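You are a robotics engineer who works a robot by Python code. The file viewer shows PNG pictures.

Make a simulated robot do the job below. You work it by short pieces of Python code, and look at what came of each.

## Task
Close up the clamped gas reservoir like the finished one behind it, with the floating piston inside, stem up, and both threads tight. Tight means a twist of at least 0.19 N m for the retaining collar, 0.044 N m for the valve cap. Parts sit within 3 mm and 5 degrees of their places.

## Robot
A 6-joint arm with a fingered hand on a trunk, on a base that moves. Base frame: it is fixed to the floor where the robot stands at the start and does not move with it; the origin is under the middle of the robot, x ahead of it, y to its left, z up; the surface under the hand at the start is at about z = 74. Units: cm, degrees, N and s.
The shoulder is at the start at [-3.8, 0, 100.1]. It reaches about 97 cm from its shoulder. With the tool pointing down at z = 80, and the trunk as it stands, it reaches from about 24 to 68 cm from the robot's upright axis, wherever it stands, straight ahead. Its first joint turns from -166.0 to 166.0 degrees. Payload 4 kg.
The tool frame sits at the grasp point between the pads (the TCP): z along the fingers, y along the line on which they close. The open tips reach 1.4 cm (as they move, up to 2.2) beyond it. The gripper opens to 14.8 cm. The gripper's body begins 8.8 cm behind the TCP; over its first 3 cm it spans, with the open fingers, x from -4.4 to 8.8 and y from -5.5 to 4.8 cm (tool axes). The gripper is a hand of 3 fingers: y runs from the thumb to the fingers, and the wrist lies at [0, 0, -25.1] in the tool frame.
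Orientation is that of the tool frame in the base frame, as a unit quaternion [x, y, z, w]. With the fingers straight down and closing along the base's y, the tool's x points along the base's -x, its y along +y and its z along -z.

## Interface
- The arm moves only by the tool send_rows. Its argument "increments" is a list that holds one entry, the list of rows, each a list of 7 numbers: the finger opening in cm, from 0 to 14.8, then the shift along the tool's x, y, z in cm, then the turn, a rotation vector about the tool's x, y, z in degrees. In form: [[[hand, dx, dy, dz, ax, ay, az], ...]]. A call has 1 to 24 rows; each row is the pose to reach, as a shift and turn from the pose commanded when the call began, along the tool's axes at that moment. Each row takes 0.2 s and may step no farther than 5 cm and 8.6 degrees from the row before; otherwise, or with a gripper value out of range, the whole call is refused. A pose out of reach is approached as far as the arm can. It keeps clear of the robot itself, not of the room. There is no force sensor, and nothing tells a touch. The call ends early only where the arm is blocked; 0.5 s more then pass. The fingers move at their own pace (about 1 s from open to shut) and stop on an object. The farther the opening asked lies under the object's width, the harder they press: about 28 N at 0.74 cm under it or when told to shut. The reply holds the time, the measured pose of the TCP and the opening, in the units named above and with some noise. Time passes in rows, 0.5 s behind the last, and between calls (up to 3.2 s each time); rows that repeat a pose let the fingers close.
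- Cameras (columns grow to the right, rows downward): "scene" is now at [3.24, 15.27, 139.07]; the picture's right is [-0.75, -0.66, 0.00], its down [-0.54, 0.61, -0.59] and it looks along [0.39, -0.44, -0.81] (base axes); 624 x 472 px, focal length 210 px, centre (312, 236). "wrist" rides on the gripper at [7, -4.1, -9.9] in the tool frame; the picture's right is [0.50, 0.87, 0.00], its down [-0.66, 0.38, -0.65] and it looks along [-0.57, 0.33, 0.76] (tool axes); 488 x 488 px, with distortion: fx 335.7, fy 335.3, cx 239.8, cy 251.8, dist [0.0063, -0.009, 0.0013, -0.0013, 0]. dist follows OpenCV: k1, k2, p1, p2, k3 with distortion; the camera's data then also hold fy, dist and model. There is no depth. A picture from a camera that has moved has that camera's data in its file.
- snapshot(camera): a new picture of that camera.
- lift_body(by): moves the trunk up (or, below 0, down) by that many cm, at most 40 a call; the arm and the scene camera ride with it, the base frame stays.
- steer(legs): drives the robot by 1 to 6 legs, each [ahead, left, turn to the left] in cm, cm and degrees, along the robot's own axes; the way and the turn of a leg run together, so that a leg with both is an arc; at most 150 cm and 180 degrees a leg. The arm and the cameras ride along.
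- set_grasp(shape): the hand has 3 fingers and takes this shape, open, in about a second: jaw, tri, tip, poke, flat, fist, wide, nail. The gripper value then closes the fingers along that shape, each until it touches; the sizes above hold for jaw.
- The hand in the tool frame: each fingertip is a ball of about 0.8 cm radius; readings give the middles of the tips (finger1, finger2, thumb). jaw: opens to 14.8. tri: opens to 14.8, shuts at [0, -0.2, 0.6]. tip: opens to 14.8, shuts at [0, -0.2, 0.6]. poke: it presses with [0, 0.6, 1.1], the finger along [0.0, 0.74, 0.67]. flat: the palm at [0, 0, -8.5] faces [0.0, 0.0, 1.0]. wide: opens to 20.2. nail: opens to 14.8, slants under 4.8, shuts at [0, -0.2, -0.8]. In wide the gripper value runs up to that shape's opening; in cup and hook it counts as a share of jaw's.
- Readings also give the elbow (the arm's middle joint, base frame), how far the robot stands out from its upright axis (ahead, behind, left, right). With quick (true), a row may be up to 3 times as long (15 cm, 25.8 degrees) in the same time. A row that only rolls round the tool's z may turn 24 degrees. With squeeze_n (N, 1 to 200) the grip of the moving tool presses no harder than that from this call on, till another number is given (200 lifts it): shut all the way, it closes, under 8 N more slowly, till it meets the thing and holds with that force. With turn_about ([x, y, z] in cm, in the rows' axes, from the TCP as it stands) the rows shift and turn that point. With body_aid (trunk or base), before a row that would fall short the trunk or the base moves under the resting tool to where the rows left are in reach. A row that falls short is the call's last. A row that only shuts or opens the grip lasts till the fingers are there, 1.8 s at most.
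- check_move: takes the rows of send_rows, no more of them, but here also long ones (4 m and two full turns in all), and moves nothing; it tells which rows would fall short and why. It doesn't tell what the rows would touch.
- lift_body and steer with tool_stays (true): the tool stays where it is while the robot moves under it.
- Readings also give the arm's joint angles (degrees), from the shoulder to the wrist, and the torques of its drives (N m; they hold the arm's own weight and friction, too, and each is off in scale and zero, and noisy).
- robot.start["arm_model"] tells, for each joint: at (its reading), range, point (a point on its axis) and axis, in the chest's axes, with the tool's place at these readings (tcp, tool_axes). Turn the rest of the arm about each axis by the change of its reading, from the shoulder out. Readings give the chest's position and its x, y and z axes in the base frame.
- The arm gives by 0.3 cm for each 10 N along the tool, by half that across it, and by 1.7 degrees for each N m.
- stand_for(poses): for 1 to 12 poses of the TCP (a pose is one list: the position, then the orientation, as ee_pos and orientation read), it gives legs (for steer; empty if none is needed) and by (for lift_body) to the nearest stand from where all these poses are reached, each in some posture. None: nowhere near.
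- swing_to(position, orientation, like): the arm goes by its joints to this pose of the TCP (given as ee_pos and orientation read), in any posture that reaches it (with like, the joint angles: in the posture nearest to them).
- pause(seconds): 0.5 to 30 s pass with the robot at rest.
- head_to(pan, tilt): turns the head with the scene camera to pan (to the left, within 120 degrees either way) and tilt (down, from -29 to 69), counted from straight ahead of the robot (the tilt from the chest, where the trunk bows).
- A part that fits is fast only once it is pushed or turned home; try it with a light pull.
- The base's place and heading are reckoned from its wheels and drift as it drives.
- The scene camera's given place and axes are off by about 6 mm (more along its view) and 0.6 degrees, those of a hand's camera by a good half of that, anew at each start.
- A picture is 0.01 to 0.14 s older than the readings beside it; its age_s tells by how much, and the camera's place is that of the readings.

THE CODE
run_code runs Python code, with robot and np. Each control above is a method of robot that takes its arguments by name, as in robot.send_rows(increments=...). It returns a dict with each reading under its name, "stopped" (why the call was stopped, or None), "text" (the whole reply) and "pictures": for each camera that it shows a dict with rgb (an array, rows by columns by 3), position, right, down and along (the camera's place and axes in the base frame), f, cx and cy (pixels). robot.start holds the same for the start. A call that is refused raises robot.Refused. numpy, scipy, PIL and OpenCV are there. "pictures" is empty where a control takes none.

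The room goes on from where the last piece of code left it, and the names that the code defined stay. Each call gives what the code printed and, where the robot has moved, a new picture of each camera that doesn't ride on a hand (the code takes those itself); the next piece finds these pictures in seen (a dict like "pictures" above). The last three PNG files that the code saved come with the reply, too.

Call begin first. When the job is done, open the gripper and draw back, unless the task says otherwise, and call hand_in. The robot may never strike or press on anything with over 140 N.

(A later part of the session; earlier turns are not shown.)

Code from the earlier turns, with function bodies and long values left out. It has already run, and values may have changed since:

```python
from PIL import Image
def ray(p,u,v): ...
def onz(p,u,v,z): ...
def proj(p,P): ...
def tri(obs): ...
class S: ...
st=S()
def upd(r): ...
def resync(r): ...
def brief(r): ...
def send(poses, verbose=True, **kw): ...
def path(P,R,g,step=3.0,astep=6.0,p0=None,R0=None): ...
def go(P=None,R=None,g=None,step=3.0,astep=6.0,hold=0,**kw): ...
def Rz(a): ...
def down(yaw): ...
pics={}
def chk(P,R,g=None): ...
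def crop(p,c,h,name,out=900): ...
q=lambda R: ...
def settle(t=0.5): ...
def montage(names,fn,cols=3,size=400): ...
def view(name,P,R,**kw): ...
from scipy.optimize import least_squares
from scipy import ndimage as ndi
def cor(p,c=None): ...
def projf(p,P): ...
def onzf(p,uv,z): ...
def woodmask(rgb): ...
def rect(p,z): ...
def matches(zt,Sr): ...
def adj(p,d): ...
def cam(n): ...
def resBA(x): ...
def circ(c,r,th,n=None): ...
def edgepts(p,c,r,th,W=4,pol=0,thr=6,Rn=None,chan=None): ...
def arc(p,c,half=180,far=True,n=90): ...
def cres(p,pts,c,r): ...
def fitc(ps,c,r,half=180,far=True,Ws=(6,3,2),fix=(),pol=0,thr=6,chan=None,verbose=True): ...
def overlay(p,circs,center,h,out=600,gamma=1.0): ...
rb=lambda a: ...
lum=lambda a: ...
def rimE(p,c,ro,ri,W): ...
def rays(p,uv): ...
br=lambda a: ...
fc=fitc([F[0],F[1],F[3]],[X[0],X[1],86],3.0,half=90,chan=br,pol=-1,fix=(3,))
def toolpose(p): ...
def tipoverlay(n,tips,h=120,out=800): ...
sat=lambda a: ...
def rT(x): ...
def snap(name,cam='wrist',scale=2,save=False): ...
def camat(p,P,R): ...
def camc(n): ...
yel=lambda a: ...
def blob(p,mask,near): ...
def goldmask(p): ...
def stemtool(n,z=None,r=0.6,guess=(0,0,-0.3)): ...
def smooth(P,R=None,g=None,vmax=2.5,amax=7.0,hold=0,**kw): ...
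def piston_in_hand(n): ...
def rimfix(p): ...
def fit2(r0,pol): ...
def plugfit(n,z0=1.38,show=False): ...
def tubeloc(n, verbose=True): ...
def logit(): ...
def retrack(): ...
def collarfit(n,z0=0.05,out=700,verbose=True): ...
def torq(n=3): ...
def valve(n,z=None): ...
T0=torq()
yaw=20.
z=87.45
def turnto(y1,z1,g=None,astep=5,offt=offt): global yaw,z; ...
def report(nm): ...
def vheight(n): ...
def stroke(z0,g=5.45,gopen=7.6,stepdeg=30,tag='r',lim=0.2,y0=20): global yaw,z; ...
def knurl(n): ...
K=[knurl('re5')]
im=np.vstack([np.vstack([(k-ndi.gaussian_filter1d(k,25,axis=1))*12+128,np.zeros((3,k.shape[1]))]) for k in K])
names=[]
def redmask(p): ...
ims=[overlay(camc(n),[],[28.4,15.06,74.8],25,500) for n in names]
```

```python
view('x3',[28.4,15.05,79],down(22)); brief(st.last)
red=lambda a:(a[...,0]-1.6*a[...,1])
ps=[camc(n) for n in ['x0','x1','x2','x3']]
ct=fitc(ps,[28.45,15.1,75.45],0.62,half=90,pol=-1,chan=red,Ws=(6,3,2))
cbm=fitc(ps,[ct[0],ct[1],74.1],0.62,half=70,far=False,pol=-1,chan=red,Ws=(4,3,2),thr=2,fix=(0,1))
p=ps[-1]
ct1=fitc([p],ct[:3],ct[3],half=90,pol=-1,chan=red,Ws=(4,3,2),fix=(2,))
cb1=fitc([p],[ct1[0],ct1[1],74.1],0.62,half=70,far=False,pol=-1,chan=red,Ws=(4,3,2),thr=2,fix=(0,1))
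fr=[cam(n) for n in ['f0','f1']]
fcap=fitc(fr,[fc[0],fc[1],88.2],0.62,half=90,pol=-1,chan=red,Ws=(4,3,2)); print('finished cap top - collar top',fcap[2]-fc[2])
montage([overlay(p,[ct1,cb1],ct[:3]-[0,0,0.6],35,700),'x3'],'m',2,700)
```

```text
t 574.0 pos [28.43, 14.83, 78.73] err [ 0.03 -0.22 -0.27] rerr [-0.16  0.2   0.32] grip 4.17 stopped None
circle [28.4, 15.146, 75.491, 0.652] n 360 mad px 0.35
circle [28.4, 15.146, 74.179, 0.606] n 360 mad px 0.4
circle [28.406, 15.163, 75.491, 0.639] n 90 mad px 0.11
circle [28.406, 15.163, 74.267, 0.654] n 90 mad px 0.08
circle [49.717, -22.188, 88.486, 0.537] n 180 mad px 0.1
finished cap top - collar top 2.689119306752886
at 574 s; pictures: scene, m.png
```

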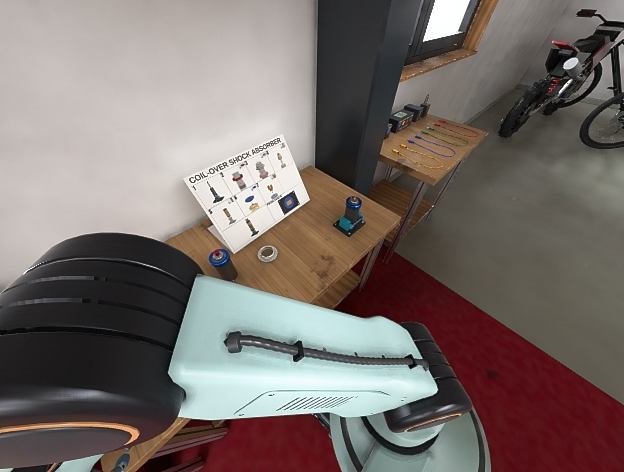

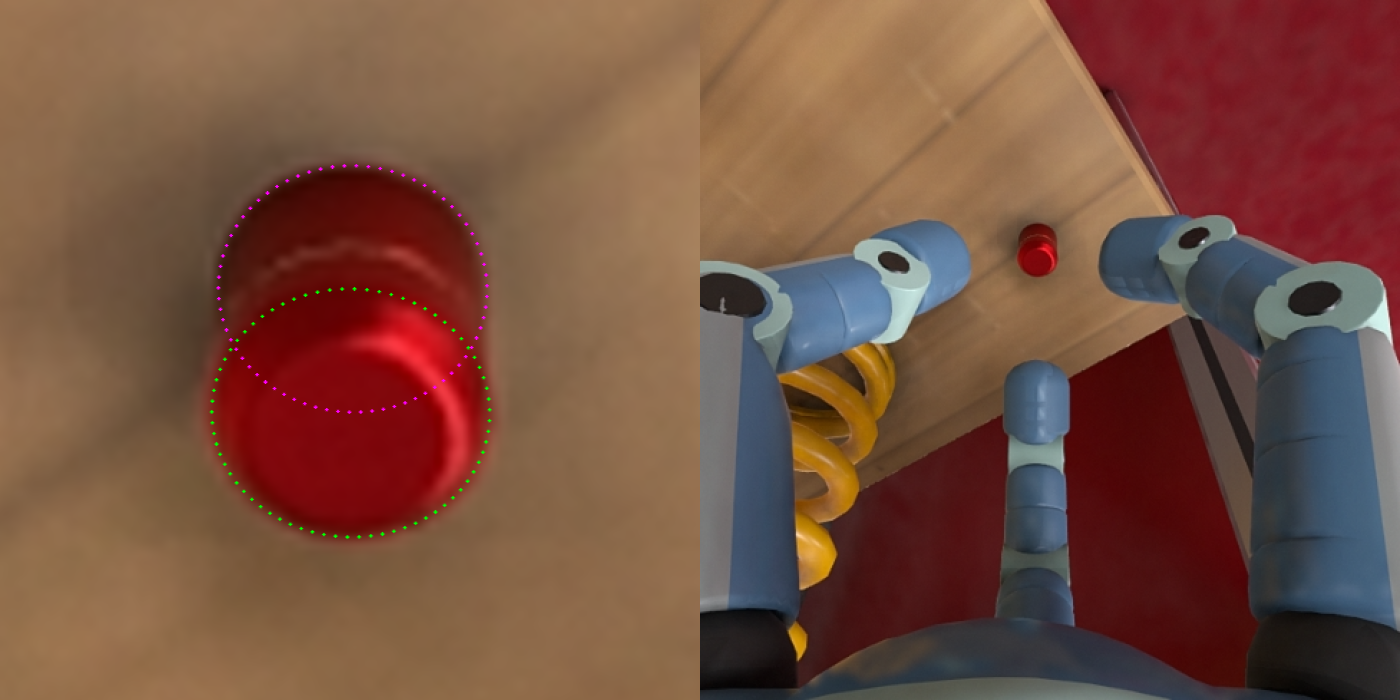

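```python
go([ct1[0],ct1[1],77.5],g=2.4,step=1,hold=2,verbose=False); Tb=torq(3)
go([ct1[0],ct1[1],75.75],step=0.4,hold=1); print(torq(3)-Tb); snap('y0')
p=camc('y0')
c0=fitc([p],ct1[:3],0.64,half=90,pol=-1,chan=red,Ws=(6,3,2),fix=(2,3))
cb0=fitc([p],[c0[0],c0[1],74.25],0.65,half=50,far=False,pol=-1,chan=red,Ws=(4,3,2),thr=2,fix=(0,1,3))
c0f=fitc([p],ct1[:3],0.64,half=100,pol=-1,chan=red,Ws=(6,3,2),fix=(3,))
print(c0[:3]-st.p,st.last['fingertips'])
montage([overlay(p,[c0,cb0],c0[:3]-[0,0,0.6],70,700),tipoverlay('y0',st.last['fingertips'],70,700)],'m',2,700)
```

```text
t 577.9 pos [28.52, 15.09, 75.43] err [ 0.11 -0.07 -0.32] rerr [-0.16  0.2   0.32] grip 2.27 stopped None
[ 0.08 -0.23 -0.11  0.2  -0.03  0.03  0.01]
circle [28.377, 15.2, 75.491, 0.64] n 90 mad px 0.15
circle [28.377, 15.2, 74.26, 0.65] n 90 mad px 0.15
circle [28.386, 15.21, 75.474, 0.64] n 90 mad px 0.14
[-0.03  0.04 -0.26] [[1.7, 1.03, 0.57], [-1.68, 0.91, 0.66], [-0.07, -2.0, 0.61]]
at 579 s; pictures: scene, m.png
```

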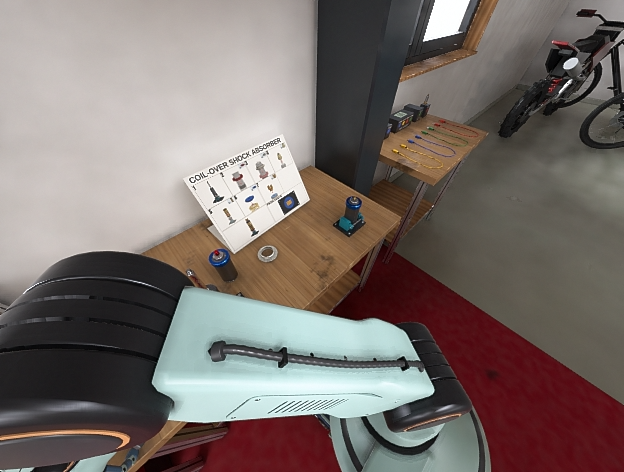

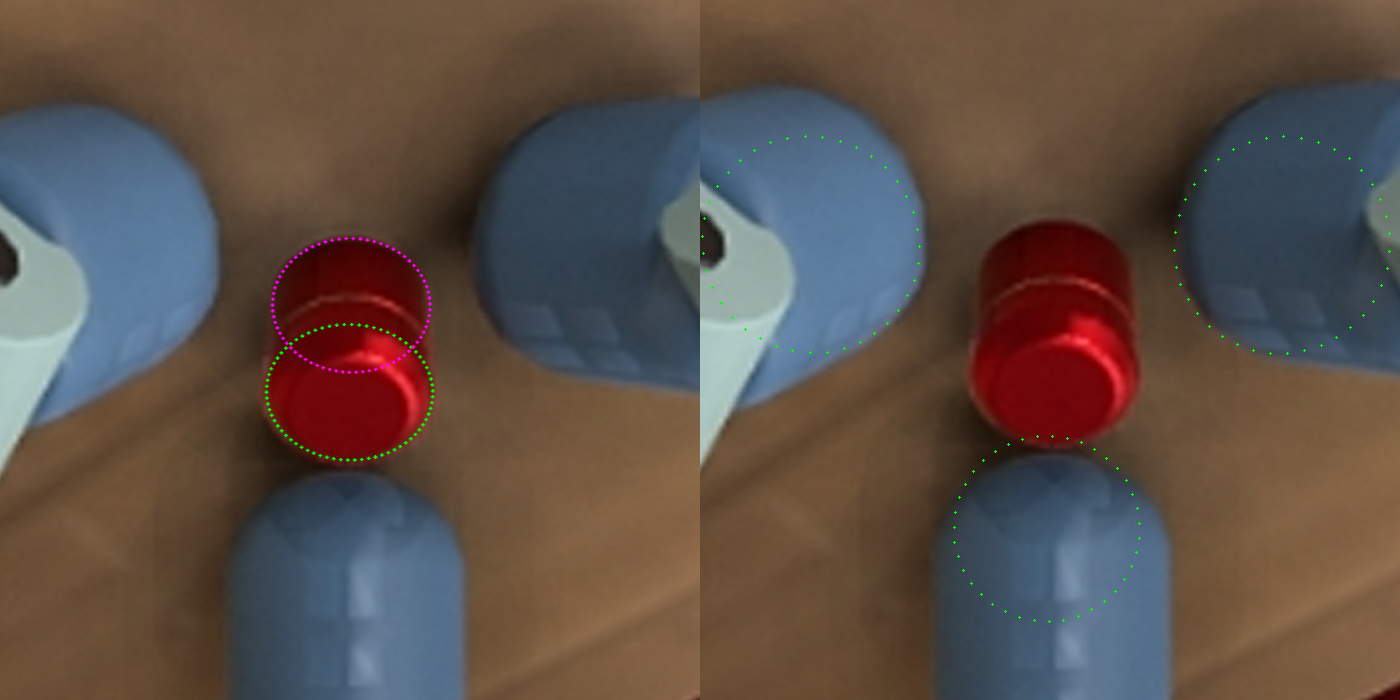

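```python
go([28.39,15.19,75.58],hold=1); print(torq(3)-Tb); snap('y1')
r=go(g=0.95,hold=3); print(r['fingertips']); snap('y2')
r=go(st.p+[0,0,0.6],step=0.2,hold=1); print(r['fingertips']); snap('y3')
r=settle(3); print(r['fingertips'],r['grip_width']); snap('y4')
montage([crop(pics[n],(237,222),60,None,600) for n in ['y1','y2','y3','y4']],'m',2,600)
```

```text
t 580.0 pos [28.52, 15.09, 75.42] err [ 0.13 -0.1  -0.16] rerr [-0.16  0.2   0.32] grip 2.31 stopped None
[ 0.14  2.58 -0.06  1.16  0.   -0.07  0.01]
t 582.9 pos [28.46, 15.07, 75.49] err [ 0.07 -0.12 -0.09] rerr [ 0.07  0.25 -0.15] grip 1.41 stopped None
[[0.95, 0.51, 0.41], [-1.05, 0.66, 0.41], [0.03, -1.16, 0.38]]
t 583.9 pos [28.43, 15.04, 76.05] err [ 0.04 -0.15 -0.13] rerr [ 0.07  0.25 -0.15] grip 1.34 stopped None
[[0.95, 0.51, 0.41], [-0.98, 0.48, 0.41], [0.02, -1.25, 0.51]]
[[0.95, 0.51, 0.41], [-0.98, 0.48, 0.41], [0.02, -1.25, 0.51]] 1.35
at 587 s; pictures: scene, m.png
```

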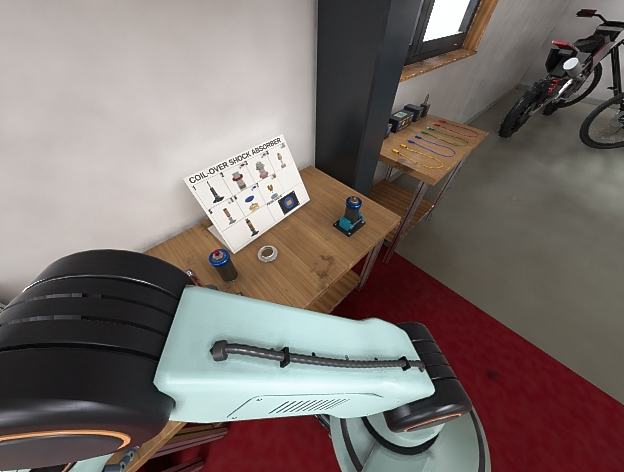

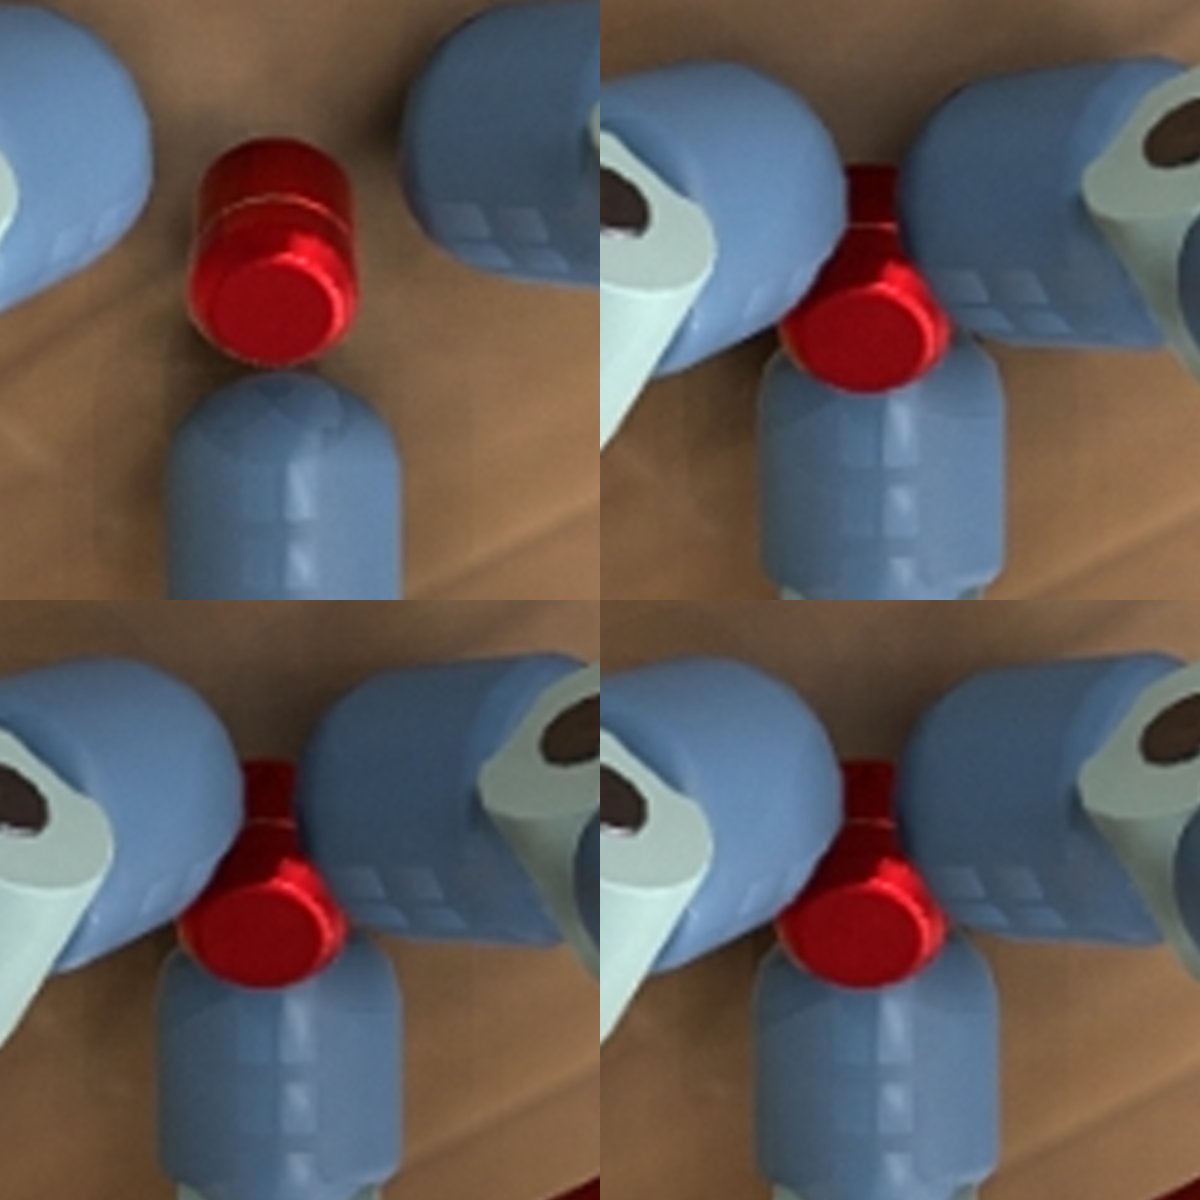

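```python
def capfit(n,c0,fixz=False,verbose=True):
    p=camc(n); P,R=pics[n]['cmd']; c=P+R.apply(c0)
    x=fitc([p],c,0.64,half=88,pol=-1,chan=red,Ws=(6,3,2),fix=(2,3) if fixz else (3,),verbose=False)
    b=fitc([p],[x[0],x[1],x[2]-1.23],0.65,half=13,far=False,pol=-1,chan=red,Ws=(4,3,2),thr=2,fix=(0,1,3),verbose=False)
    if verbose: print(n,'tool',np.round(R.inv().apply(x[:3]-P),3).tolist(),'len',round(x[2]-b[2],3))
    return x,b
for n in ['y0','y1']: capfit(n,[0,0,0.25])
for n in ['y2','y3','y4']: capfit(n,[0,0,0.08])
# scale and shift of the cap's top by image alignment
def align(n0,n1,c0,c1,rad=15):
    A=pics[n0]['rgb'].astype(float); B=pics[n1]['rgb'].astype(float)
    fa=A[...,0]/(A.sum(2)+5); fb=B[...,0]/(B.sum(2)+5)
    th=np.radians(np.linspace(0,180,90)); rr=np.arange(-3,3,0.2)
    out=[]
    for f,c in ((fa,c0),(fb,c1)):
        pts=[]
        for t in th:
            d=np.array([np.cos(t),np.sin(t)]); s=np.arange(9,22,0.1); X=np.array(c)+s[:,None]*d
            v=ndi.map_coordinates(f,[X[:,1],X[:,0]],order=3); k=np.nonzero(v<0.58)[0]
            if len(k) and k[0]>0: pts.append(X[k[0]])
        out.append(np.array(pts))
    return out
for n,zz in (('y1',0.25),('y4',0.08)):
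    p=camc(n); P,R=pics[n]['cmd']
    for zt_ in (zz-0.15,zz,zz+0.15):
        x=fitc([p],P+R.apply([0,0,zt_]),0.64,half=88,pol=-1,chan=red,Ws=(6,3,2),fix=(2,),verbose=False); print(n,zt_,R.inv().apply(x[:3]-P),round(x[3],3))
x,b=capfit('y4',[0,0,0.08],True)
montage([overlay(camc('y4'),[x,b],x[:3]-[0,0,0.6],40,800)],'m',1,800)
```

```text
y0 tool [-0.11, 0.113, 0.435] len 1.295
y1 tool [-0.118, 0.04, 0.334] len 1.291
y2 tool [-0.354, 0.102, 0.238] len 1.377
y3 tool [-0.311, 0.054, 0.215] len 1.363
y4 tool [-0.308, 0.048, 0.213] len 1.357
y1 0.1 [ 0.03 -0.04  0.1 ] 0.626
y1 0.25 [-0.06  0.01  0.25] 0.635
y1 0.4 [-0.16  0.06  0.4 ] 0.644
y4 -0.06999999999999999 [-0.12 -0.05 -0.07] 0.623
y4 0.08 [-0.22  0.    0.08] 0.632
y4 0.22999999999999998 [-0.32  0.05  0.23] 0.641
y4 tool [-0.211, -0.002, 0.08] len 1.309
at 587 s; pictures: m.png
```

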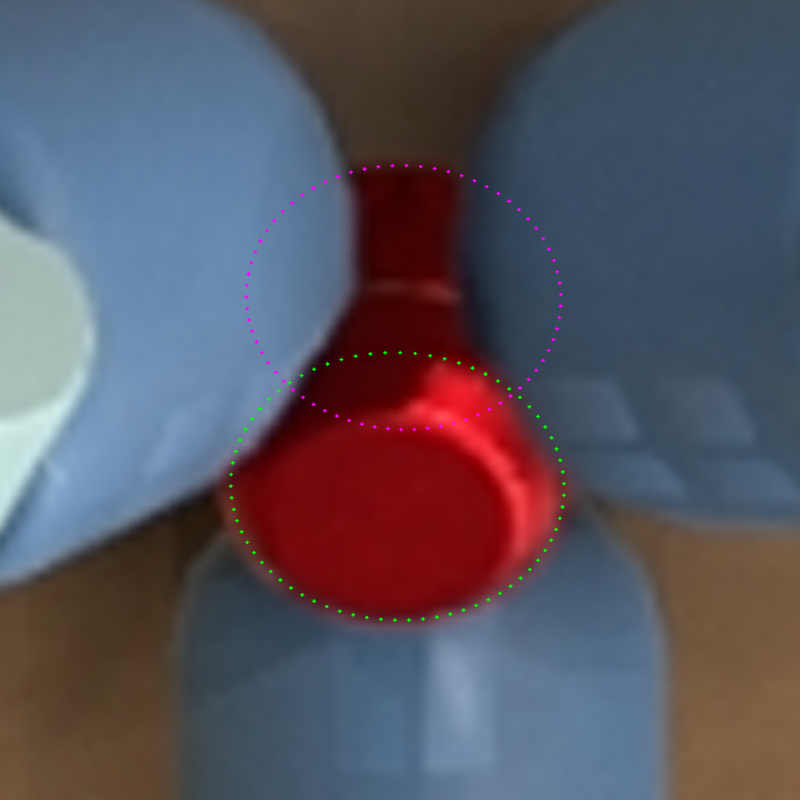

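```python
smooth([27.5,15,80],vmax=1.5)
smooth([27,13,94],down(20)); snap('y5'); capfit('y5',[0,0,-0.1],True)
smooth([26.5,-24,94]); 
smooth([31,-48,94]); 
smooth([35.28,-70.66,93],hold=2); r=settle(); print(r['joint angles'],r['fingertips']); snap('y6'); capfit('y6',[0,0,-0.1],True)
p=camc('y6')
pv6=fitc([p],[35.28,-70.68,89.1],0.36,half=95,pol=-1,chan=rb,Ws=(6,4,2),fix=(2,3))
montage([overlay(p,[pv6,[35.28,-70.68,87.08,3.0],[35.28,-70.68,87.08,2.09]],[35.3,-70.7,90],90,900)],'m',1,900)
```

```text
t 588.3 pos [27.61, 14.96, 79.62] err [ 0.11 -0.04 -0.38] rerr [ 0.07  0.25 -0.26] grip 1.35 stopped None
t 590.5 pos [26.97, 12.91, 93.88] err [-0.03 -0.09 -0.12] rerr [-0.27  0.19 -0.04] grip 1.38 stopped None
y5 tool [-0.089, -0.052, -0.1] len 1.275
t 595.8 pos [26.66, -24.12, 93.77] err [ 0.16 -0.12 -0.23] rerr [-0.27  0.19 -0.04] grip 1.32 stopped None
t 599.5 pos [31.13, -48.06, 93.72] err [ 0.13 -0.06 -0.28] rerr [-0.13  0.09 -0.04] grip 1.37 stopped None
t 603.4 pos [35.41, -70.77, 93.02] err [ 0.13 -0.11  0.02] rerr [ 0.23  0.04 -0.04] grip 1.38 stopped None
[49.5, 25.3, 0.0, 82.6, 9.4, 64.9, -162.9] [[0.84, 0.47, 0.35], [-0.94, 0.47, 0.34], [-0.08, -1.23, 0.42]]
y6 tool [-0.15, -0.022, -0.1] len 1.286
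circle [35.24, -70.505, 89.1, 0.36] n 90 mad px 0.12
at 604 s; pictures: scene, m.png
```

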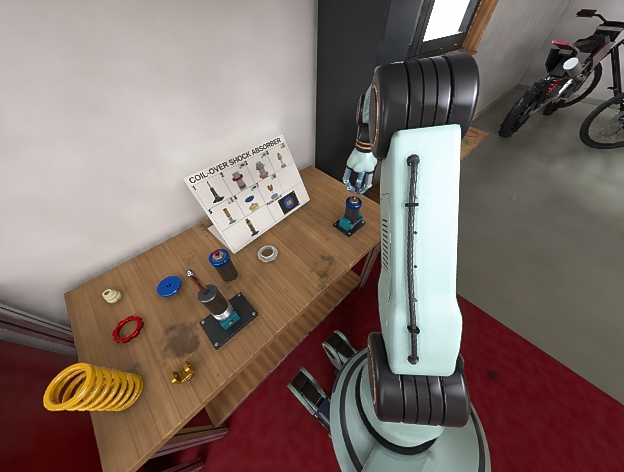

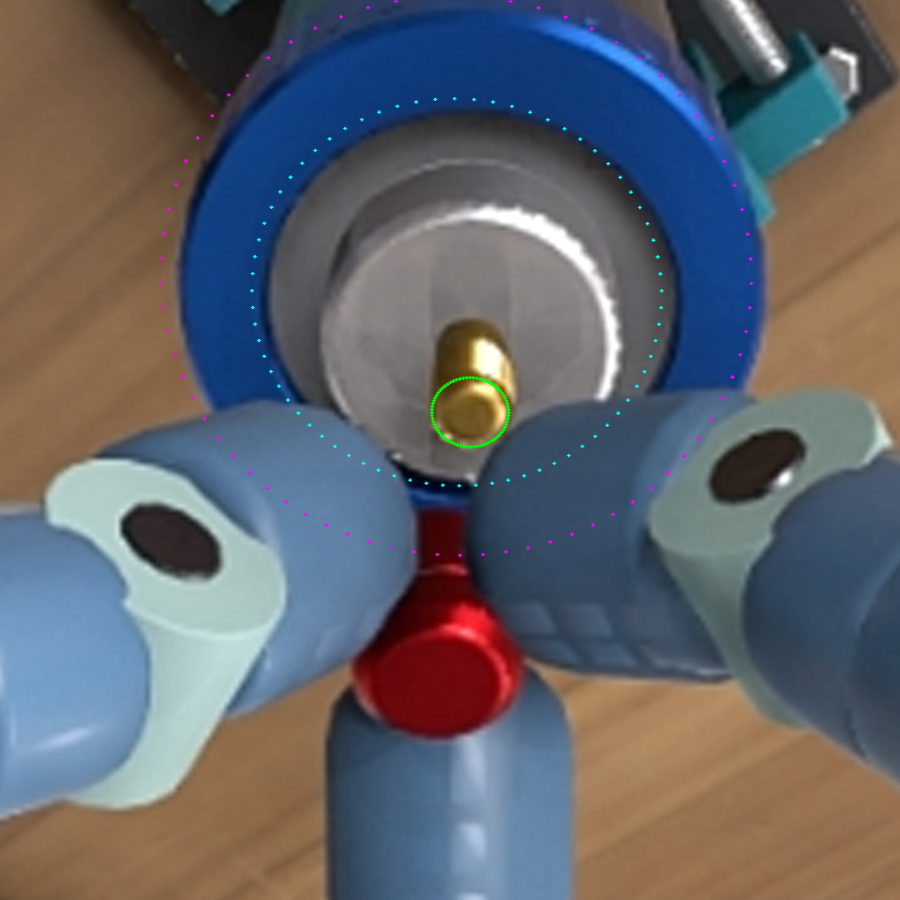

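```python
def sitefit(n,c0=None,usev=True,verbose=True):
    p=camc(n); x=np.array([35.25,-70.52,87.08]) if c0 is None else np.array(c0,float)
    for W in (5,3,2):
        a=arc(p,x,0)[0]+np.pi
        e1=edgepts(p,x,2.085,a+np.radians(np.linspace(-62,62,60)),W,1,4,chan=br)
        e2=edgepts(p,x,3.0,a+np.radians(np.r_[np.linspace(72,95,25),-np.linspace(72,95,25)]),W,-1,4,chan=br)
        e4=edgepts(p,x-[0,0,1.48],3.0,a+np.radians(np.linspace(-40,40,30)),W,-1,2,chan=br)
        e3=edgepts(p,x+[0,0,2.01],0.36,a+np.pi+np.radians(np.linspace(-95,95,30)),W,-1,4,chan=rb) if usev else np.zeros((0,2))
        f=lambda y:np.r_[cres(p,e1,y,2.085),cres(p,e2,y,3.0),cres(p,e4,y-[0,0,1.48],3.0),cres(p,e3,y+[0,0,2.01],0.36)]
        so=least_squares(f,x,loss='cauchy',f_scale=0.5); x=so.x
    if verbose: print(n,'site',x,'mad',round(np.median(abs(so.fun)),2),len(e1),len(e2),len(e3),len(e4))
    return x
s6=sitefit('y6'); sitefit('y6',usev=False)
print('check on rf',collarfit('rf',verbose=False)[0][:3]); sitefit('rf',[35.25,-70.66,87.08],usev=False)
o=st.R.apply([-0.12,-0.04,0])
go([s6[0]-o[0],s6[1]-o[1],91.8],step=0.4,hold=1); settle(); snap('y7'); s7=sitefit('y7',s6); sitefit('y7',s6,False); capfit('y7',[0,0,-0.1],True)
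go([s7[0]-o[0],s7[1]-o[1],90.9],step=0.3,hold=1); settle(); snap('y8'); s8=sitefit('y8',s7,False); x8,b8=capfit('y8',[0,0,-0.1],True)
montage([overlay(camc(n),[np.r_[s,3.0],np.r_[s,2.085],np.r_[s+[0,0,2.01],0.36]],s+[0,0,2],90,800) for n,s in (('y7',s7),('y8',s8))],'m',2,800)
```

```text
y6 site [ 35.23 -70.5   87.06] mad 0.13 60 50 30 30
y6 site [ 35.23 -70.49  87.03] mad 0.11 60 50 0 30
check on rf [ 35.25 -70.64  87.13]
rf site [ 35.25 -70.63  87.14] mad 0.1 60 50 0 30
t 605.4 pos [35.16, -70.66, 91.73] err [ 0.06 -0.16 -0.07] rerr [ 0.23  0.04 -0.04] grip 1.38 stopped None
y7 site [ 35.23 -70.49  87.1 ] mad 0.15 60 50 23 30
y7 site [ 35.22 -70.49  87.1 ] mad 0.09 60 50 0 30
y7 tool [-0.168, -0.019, -0.1] len 1.276
t 607.4 pos [35.07, -70.64, 90.87] err [-0.03 -0.14 -0.03] rerr [ 0.11  0.02 -0.04] grip 1.39 stopped None
y8 site [ 35.22 -70.48  87.1 ] mad 0.12 60 44 0 30
y8 tool [-0.17, -0.018, -0.1] len 1.273
at 608 s; pictures: scene, m.png
```

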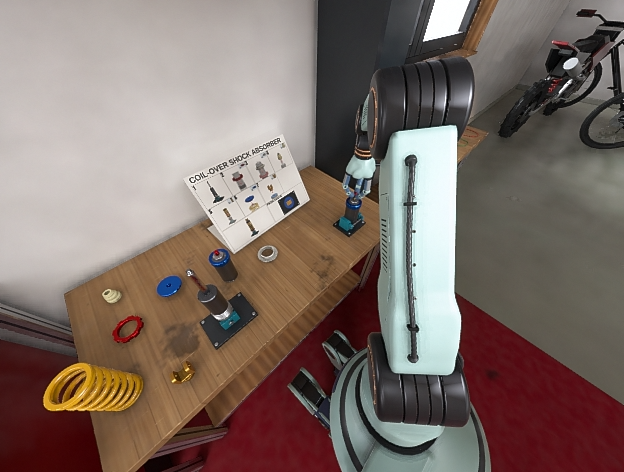

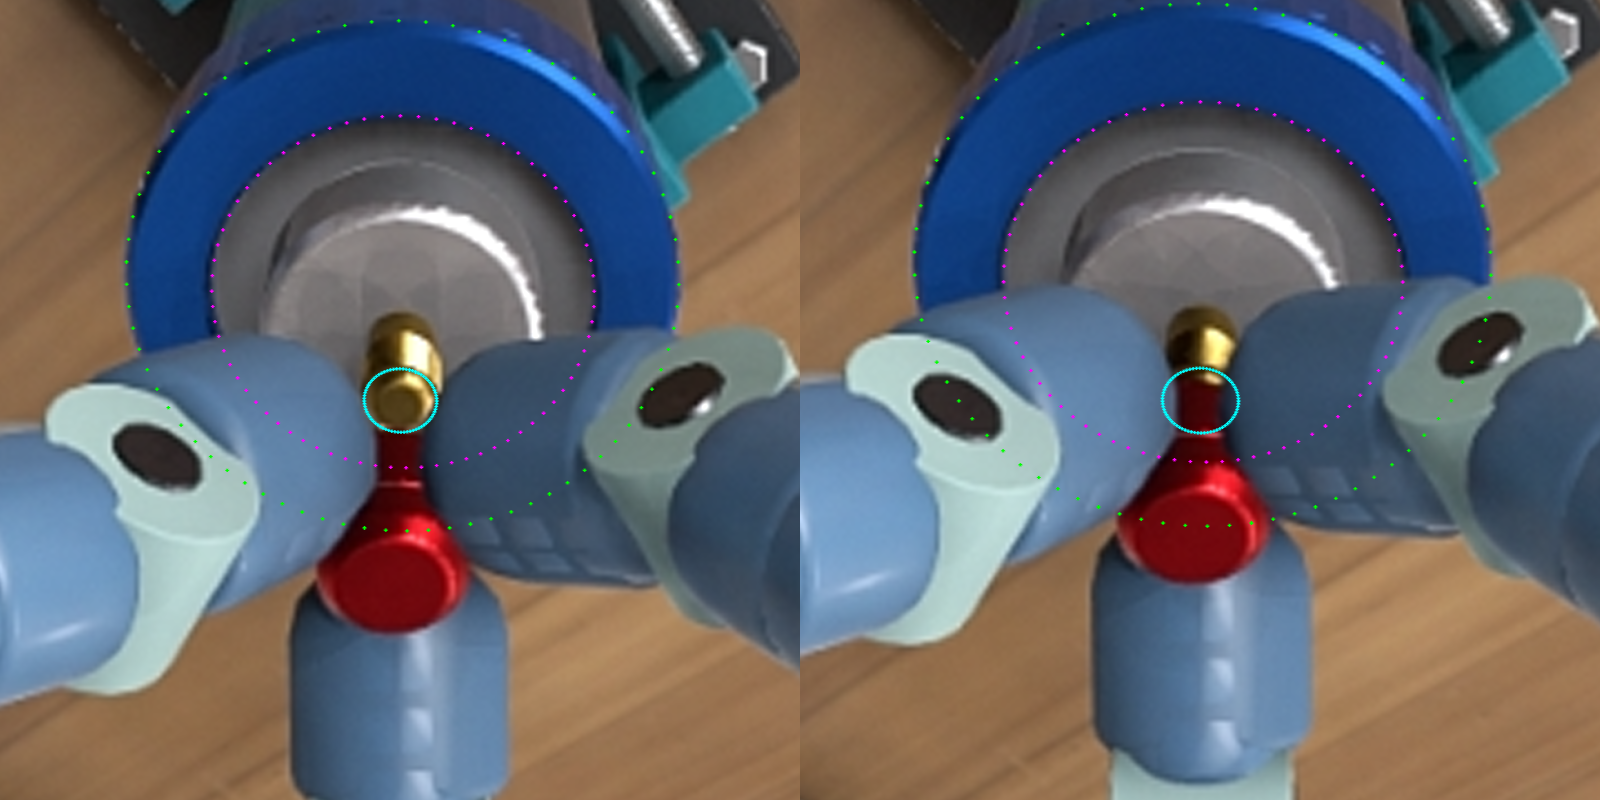

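```python
axis=np.array([35.225,-70.485]); offc=np.array([-0.14,-0.035,0]); o=st.R.apply(offc)
go([axis[0]-o[0],axis[1]-o[1],90.6],step=0.15,verbose=False); T0=torq(5); snap('z0'); x0,_=capfit('z0',[0,0,-0.1],True); rel0=x0[:3]-st.p
for z in np.arange(90.5,89.45,-0.1):
    go([axis[0]-o[0],axis[1]-o[1],z],verbose=False); T=torq(3); snap('z1')
    x,b=capfit('z1',[0,0,-0.1],True,False); s=sitefit('z1',s8,False,False)
    d=st.R.inv().apply(x[:3]-st.p-rel0)
    print(round(z,2),'J2',round(T[1]-T0[1],2),'J1',round(T[0]-T0[0],2),'capshift',d,'len',round(x[2]-b[2],2),'site',s)
    if T[1]-T0[1]>1.2 or np.linalg.norm(d)>0.1: break
montage([crop(pics[n],(237,205),70,None,700) for n in ['z0','z1']],'m',2,700)
```

```text
z0 tool [-0.143, -0.036, -0.1] len 1.267
90.5 J2 0.11 J1 -0.0 capshift [0.01 0.   0.  ] len 1.27 site [ 35.2  -70.47  87.08]
90.4 J2 -0.01 J1 -0.1 capshift [0. 0. 0.] len 1.27 site [ 35.2  -70.47  87.09]
90.3 J2 -0.19 J1 0.03 capshift [-0.02 -0.    0.  ] len 1.27 site [ 35.2  -70.47  87.1 ]
90.2 J2 -0.25 J1 0.05 capshift [-0. -0.  0.] len 1.28 site [ 35.2  -70.47  87.1 ]
90.1 J2 0.08 J1 0.05 capshift [ 0.   -0.01  0.  ] len 1.27 site [ 35.21 -70.46  87.13]
90.0 J2 -0.15 J1 -0.08 capshift [0.01 0.01 0.  ] len 1.28 site [ 35.21 -70.47  87.15]
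89.9 J2 -0.12 J1 0.18 capshift [0.   0.01 0.  ] len 1.3 site [ 35.22 -70.48  87.15]
89.8 J2 0.08 J1 0.13 capshift [-0.03  0.01  0.  ] len 1.29 site [ 35.25 -70.48  87.06]
89.7 J2 2.02 J1 -0.14 capshift [-0.04  0.02  0.  ] len 1.31 site [ 35.24 -70.48  86.98]
at 632 s; pictures: scene, m.png
```

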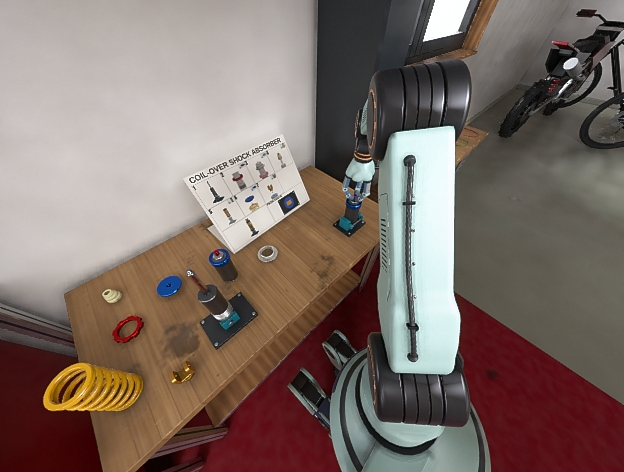

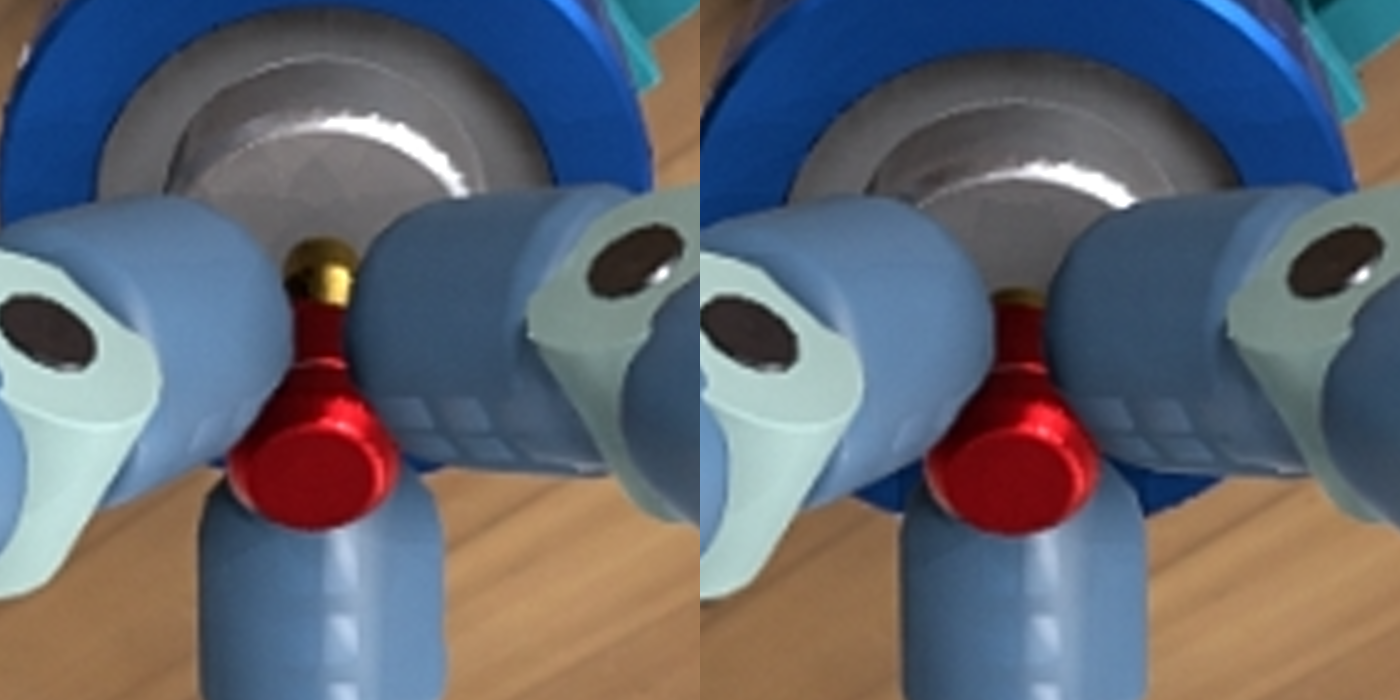

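```python
yaw=20.; z=89.7
def capreport(nm,n=4):
    T=torq(n); snap(nm); P,R=pics[nm]['cmd']
    s=sitefit(nm,[axis[0],axis[1],87.08],False,False); p=camc(nm)
    x,b=capfit(nm,[-0.14,-0.03,-0.1],True,False)
    h=fitc([p],[s[0],s[1],x[2]],0.64,half=88,pol=-1,chan=red,Ws=(6,3,2),fix=(0,1,3),verbose=False)
    print('yaw',yaw,'z',round(z,2),'J2',round(T[1]-T0[1],2),'J7',round(T[6],3),'cap',R.inv().apply(x[:3]-P)[:2],'len',round(x[2]-b[2],2),'site',s,'h',round(h[2]-s[2],3),st.last['grip_width'])
    return T,s,h[2]-s[2],R.inv().apply(x[:3]-P)
print('J7 base',T0[6])
turnto(20,89.72,offt=offc); capreport('ca0'); names=['ca0']
for i in range(1,6):
    turnto(yaw-30,z-0.007,offt=offc); T,s,h,c=capreport(f'ca{i}'); names.append(f'ca{i}')
    if T[6]>0.0 or np.linalg.norm(c[:2]-offc[:2])>0.2: break
montage([crop(pics[n],(237,205),70,None,500) for n in names],'m',3,500)
```

```text
J7 base -0.1
yaw 20 z 89.72 J2 1.77 J7 -0.105 cap [-0.19 -0.01] len 1.31 site [ 35.25 -70.48  87.  ] h 2.862 1.34
yaw -10 z 89.71 J2 2.42 J7 -0.1 cap [-0.21 -0.01] len 1.3 site [ 35.24 -70.48  87.02] h 2.851 1.35
yaw -40 z 89.71 J2 2.51 J7 -0.072 cap [-0.26  0.02] len 1.31 site [ 35.28 -70.49  87.06] h 2.841 1.34
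yaw -70 z 89.7 J2 2.55 J7 -0.1 cap [-0.28  0.04] len 1.31 site [ 35.28 -70.51  87.1 ] h 2.814 1.4
yaw -100 z 89.69 J2 2.17 J7 -0.073 cap [-0.29  0.06] len 1.31 site [ 35.27 -70.53  87.11] h 2.815 1.31
yaw -130 z 89.68 J2 0.24 J7 -0.068 cap [-0.25  0.02] len 1.31 site [ 35.22 -70.5   87.1 ] h 2.807 1.32
at 653 s; pictures: scene, m.png
```

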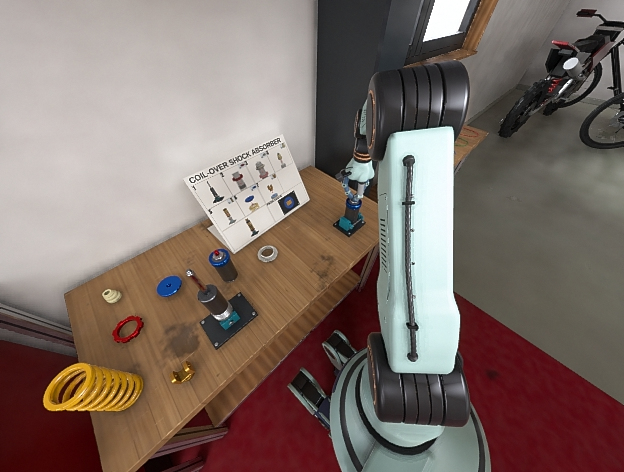

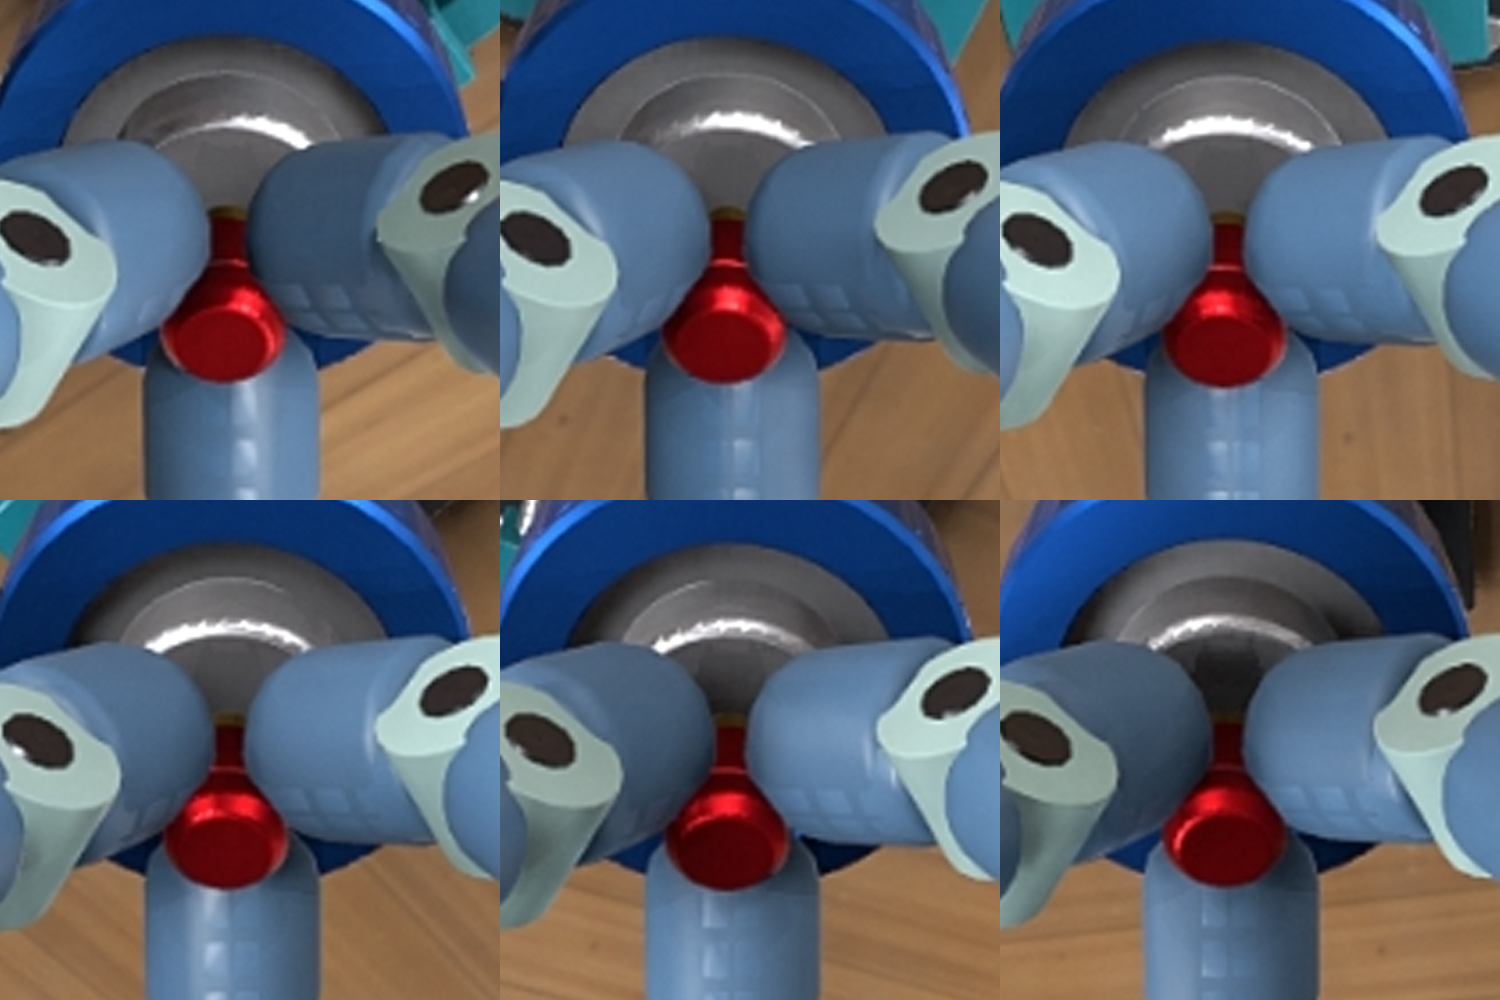

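```python
names=[]
for i in range(6,12):
    turnto(max(yaw-30,-305),z-0.009,offt=offc); T,s,h,c=capreport(f'ca{i}'); names.append(f'ca{i}')
    if T[6]>0.0 or np.linalg.norm(c[:2]-offc[:2])>0.25: break
montage([crop(pics[n],(237,205),70,None,500) for n in names],'m',3,500)
```

```text
yaw -160 z 89.68 J2 -0.05 J7 -0.073 cap [-0.28  0.06] len 1.3 site [ 35.2  -70.56  87.06] h 2.836 1.31
yaw -190 z 89.67 J2 -0.0 J7 -0.092 cap [-0.27  0.08] len 1.34 site [ 35.18 -70.55  87.07] h 2.822 1.3
yaw -220 z 89.66 J2 0.15 J7 -0.07 cap [-0.27  0.09] len 1.37 site [ 35.18 -70.5   87.04] h 2.873 1.27
yaw -250 z 89.65 J2 -0.61 J7 -0.088 cap [-0.24  0.04] len 1.53 site [ 35.21 -70.49  87.06] h 2.818 1.25
yaw -280 z 89.64 J2 -0.33 J7 -0.08 cap [-0.23  0.04] len 1.35 site [ 35.21 -70.5   87.11] h 2.78 1.33
yaw -305 z 89.63 J2 -0.44 J7 -0.105 cap [-0.23  0.04] len 1.35 site [ 35.21 -70.5   87.12] h 2.763 1.36
at 675 s; pictures: scene, m.png
```

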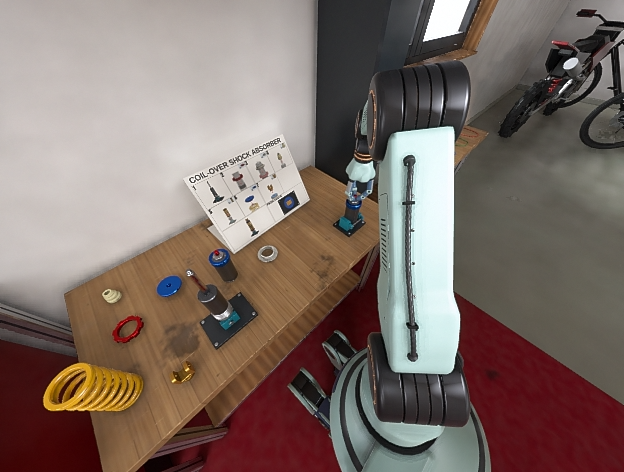

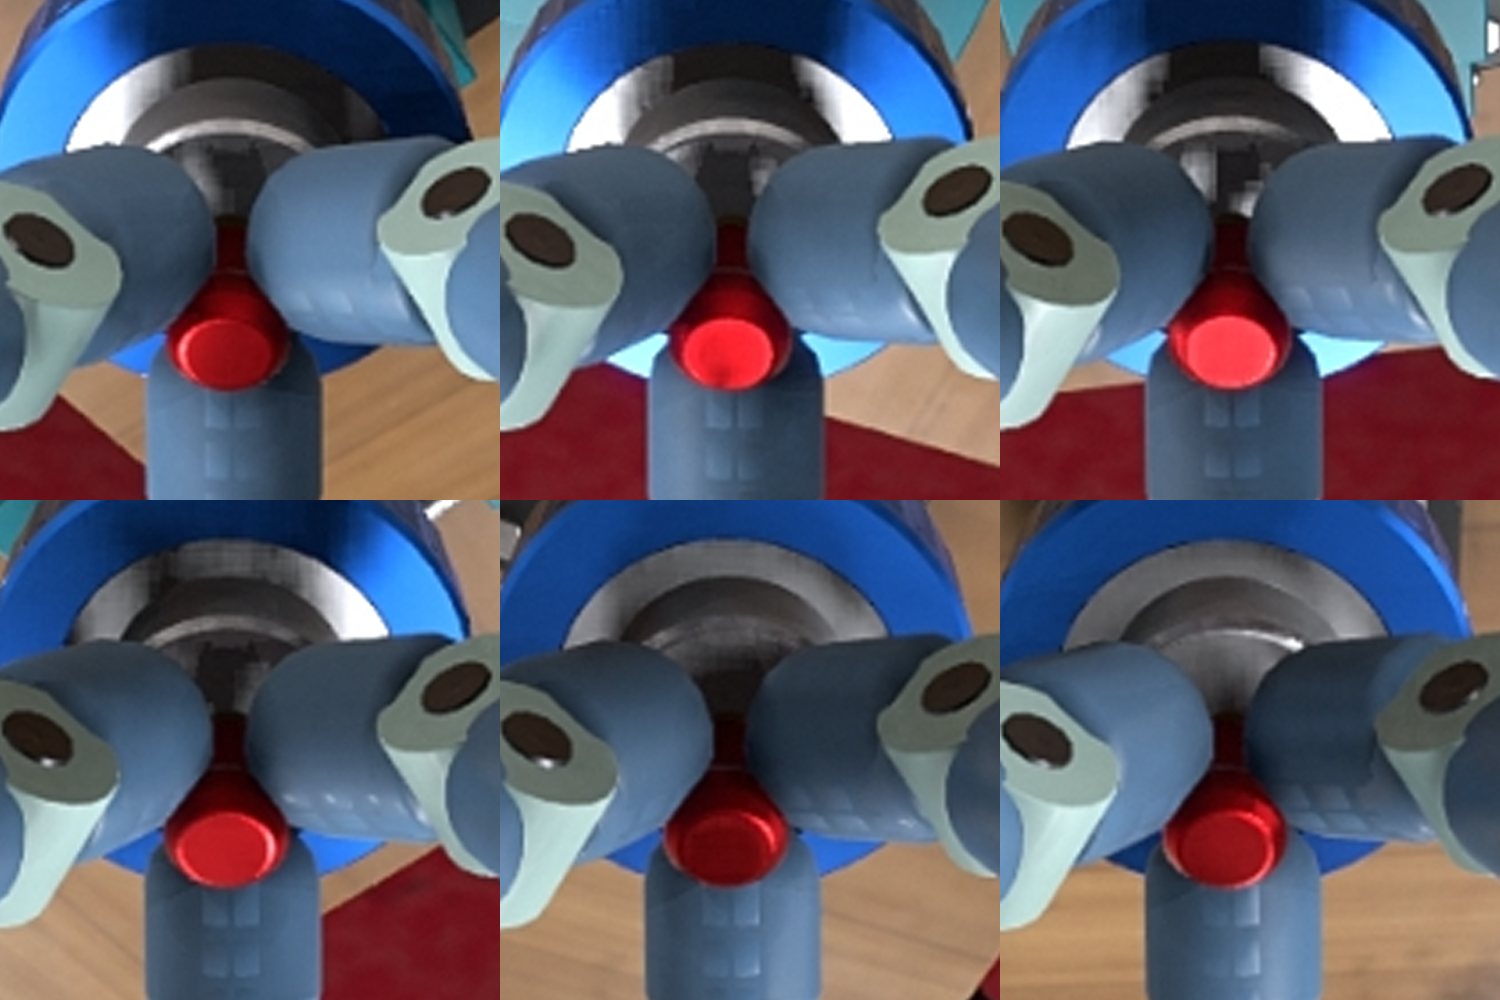

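```python
def opencap(nm):
    settle(); snap(nm); p=camc(nm); s=sitefit(nm,[axis[0],axis[1],87.08],False,False)
    h=fitc([p],[s[0],s[1],s[2]+2.7],0.64,half=88,pol=-1,chan=red,Ws=(6,3,2),fix=(0,1,3),verbose=False)
    print(nm,'open: site',s,'h',round(h[2]-s[2],3)); return s,h
def capstroke(z0,tag,g=0.9,stepdeg=25,lim=0.05):
    global offc
    go(g=3.0,hold=2,verbose=False); offc=np.array([-0.05,0.01,0])
    turnto(20,z0,astep=8,offt=offc); s,h=opencap(tag+'o')
    go(g=g,hold=3,verbose=False); capreport(tag+'0'); i=0
    while yaw>-305:
        i+=1; y1=max(yaw-stepdeg,-305); turnto(y1,z-0.09*(yaw-y1)/360,offt=offc); T,s,h,c=capreport(f'{tag}{i}')
        if T[6]+0.09>lim:
            t2=torq(8)[6]; print('   recheck',t2)
            if t2+0.09>lim*0.8: return True,i
    return False,i
done,i=capstroke(89.68,'cb'); print(done,i)
montage([crop(pics[n],(237,205),80,None,530) for n in ['cbo','cb0',f'cb{i}']],'m',3,530)
```

```text
cbo open: site [ 35.25 -70.49  87.18] h 2.76
yaw 20 z 89.68 J2 -5.81 J7 -0.105 cap [-0.21  0.08] len 1.38 site [ 35.22 -70.53  87.24] h 2.8 1.86
Traceback (most recent call last):
  File "code64", line 6, in capreport
    x,b=capfit(nm,[-0.14,-0.03,-0.1],True,False)
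        ~~~~~~^^^^^^^^^^^^^^^^^^^^^^^^^^^^^^^^^^
  File "code60", line 5, in capfit
    b=fitc([p],[x[0],x[1],x[2]-1.23],0.65,half=13,far=False,pol=-1,chan=red,Ws=(4,3,2),thr=2,fix=(0,1,3),verbose=False)
  File "code13", line 33, in fitc
    so=least_squares(f,x[free],loss='cauchy',f_scale=0.6); x[free]=so.x
  File "code13", line 32, in f
    return np.concatenate([cres(p,e,z[:3],z[3]) for p,e in zip(ps,E) if len(e)])
           ~~~~~~~~~~~~~~^^^^^^^^^^^^^^^^^^^^^^^^^^^^^^^^^^^^^^^^^^^^^^^^^^^^^^^
ValueError: need at least one array to concatenate
at 694 s; pictures: scene
```

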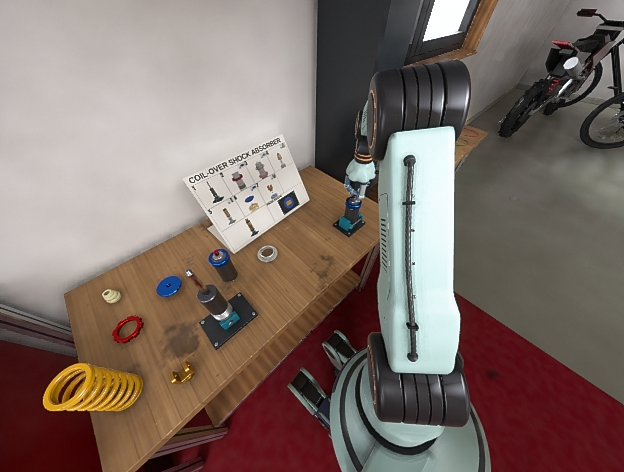

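```python
print(yaw,z,st.last['text']); print(torq(4)-T0)
montage([crop(pics[n],(237,205),80,None,530) for n in ['cbo','cb0','cb1']],'m',3,530)
```

```text
-5 89.67375000000001 time: 693.5
ee_pos: [34.92, -70.73, 89.37]
orientation: [0.045, 0.999, -0.001, -0.002]
grip_width: 1.4
shape: jaw
fingertips: [[0.49, 0.83, 0.21], [-0.65, -0.92, -0.12], [0.0, -0.89, 0.27]]
joint angles: [49.1, 27.0, 0.0, 85.8, 9.5, 60.1, -138.1]
joint torques: [-3.07, -33.83, 0.52, -7.38, 1.81, 0.22, -0.07]
elbow: [15.54, -45.49, 128.12]
trunk travel left (down, up): [-15.0, 16.7]
robot x, y, heading: [0.45, -30.28, 0.1]
stands out: [40.6, 31.6, 35.3, 46.7]
chest position: [-6.74, -30.15, 100.62]
chest axes: [[0.9807, 0.002, -0.1956], [-0.0019, 1.0, 0.0008], [0.1956, -0.0004, 0.9807]]
head pan, tilt: [-45.0, 50.0]
[-2.15 -0.53 -0.04  0.79  0.75  0.67 -0.02]
at 696 s; pictures: scene, m.png
```

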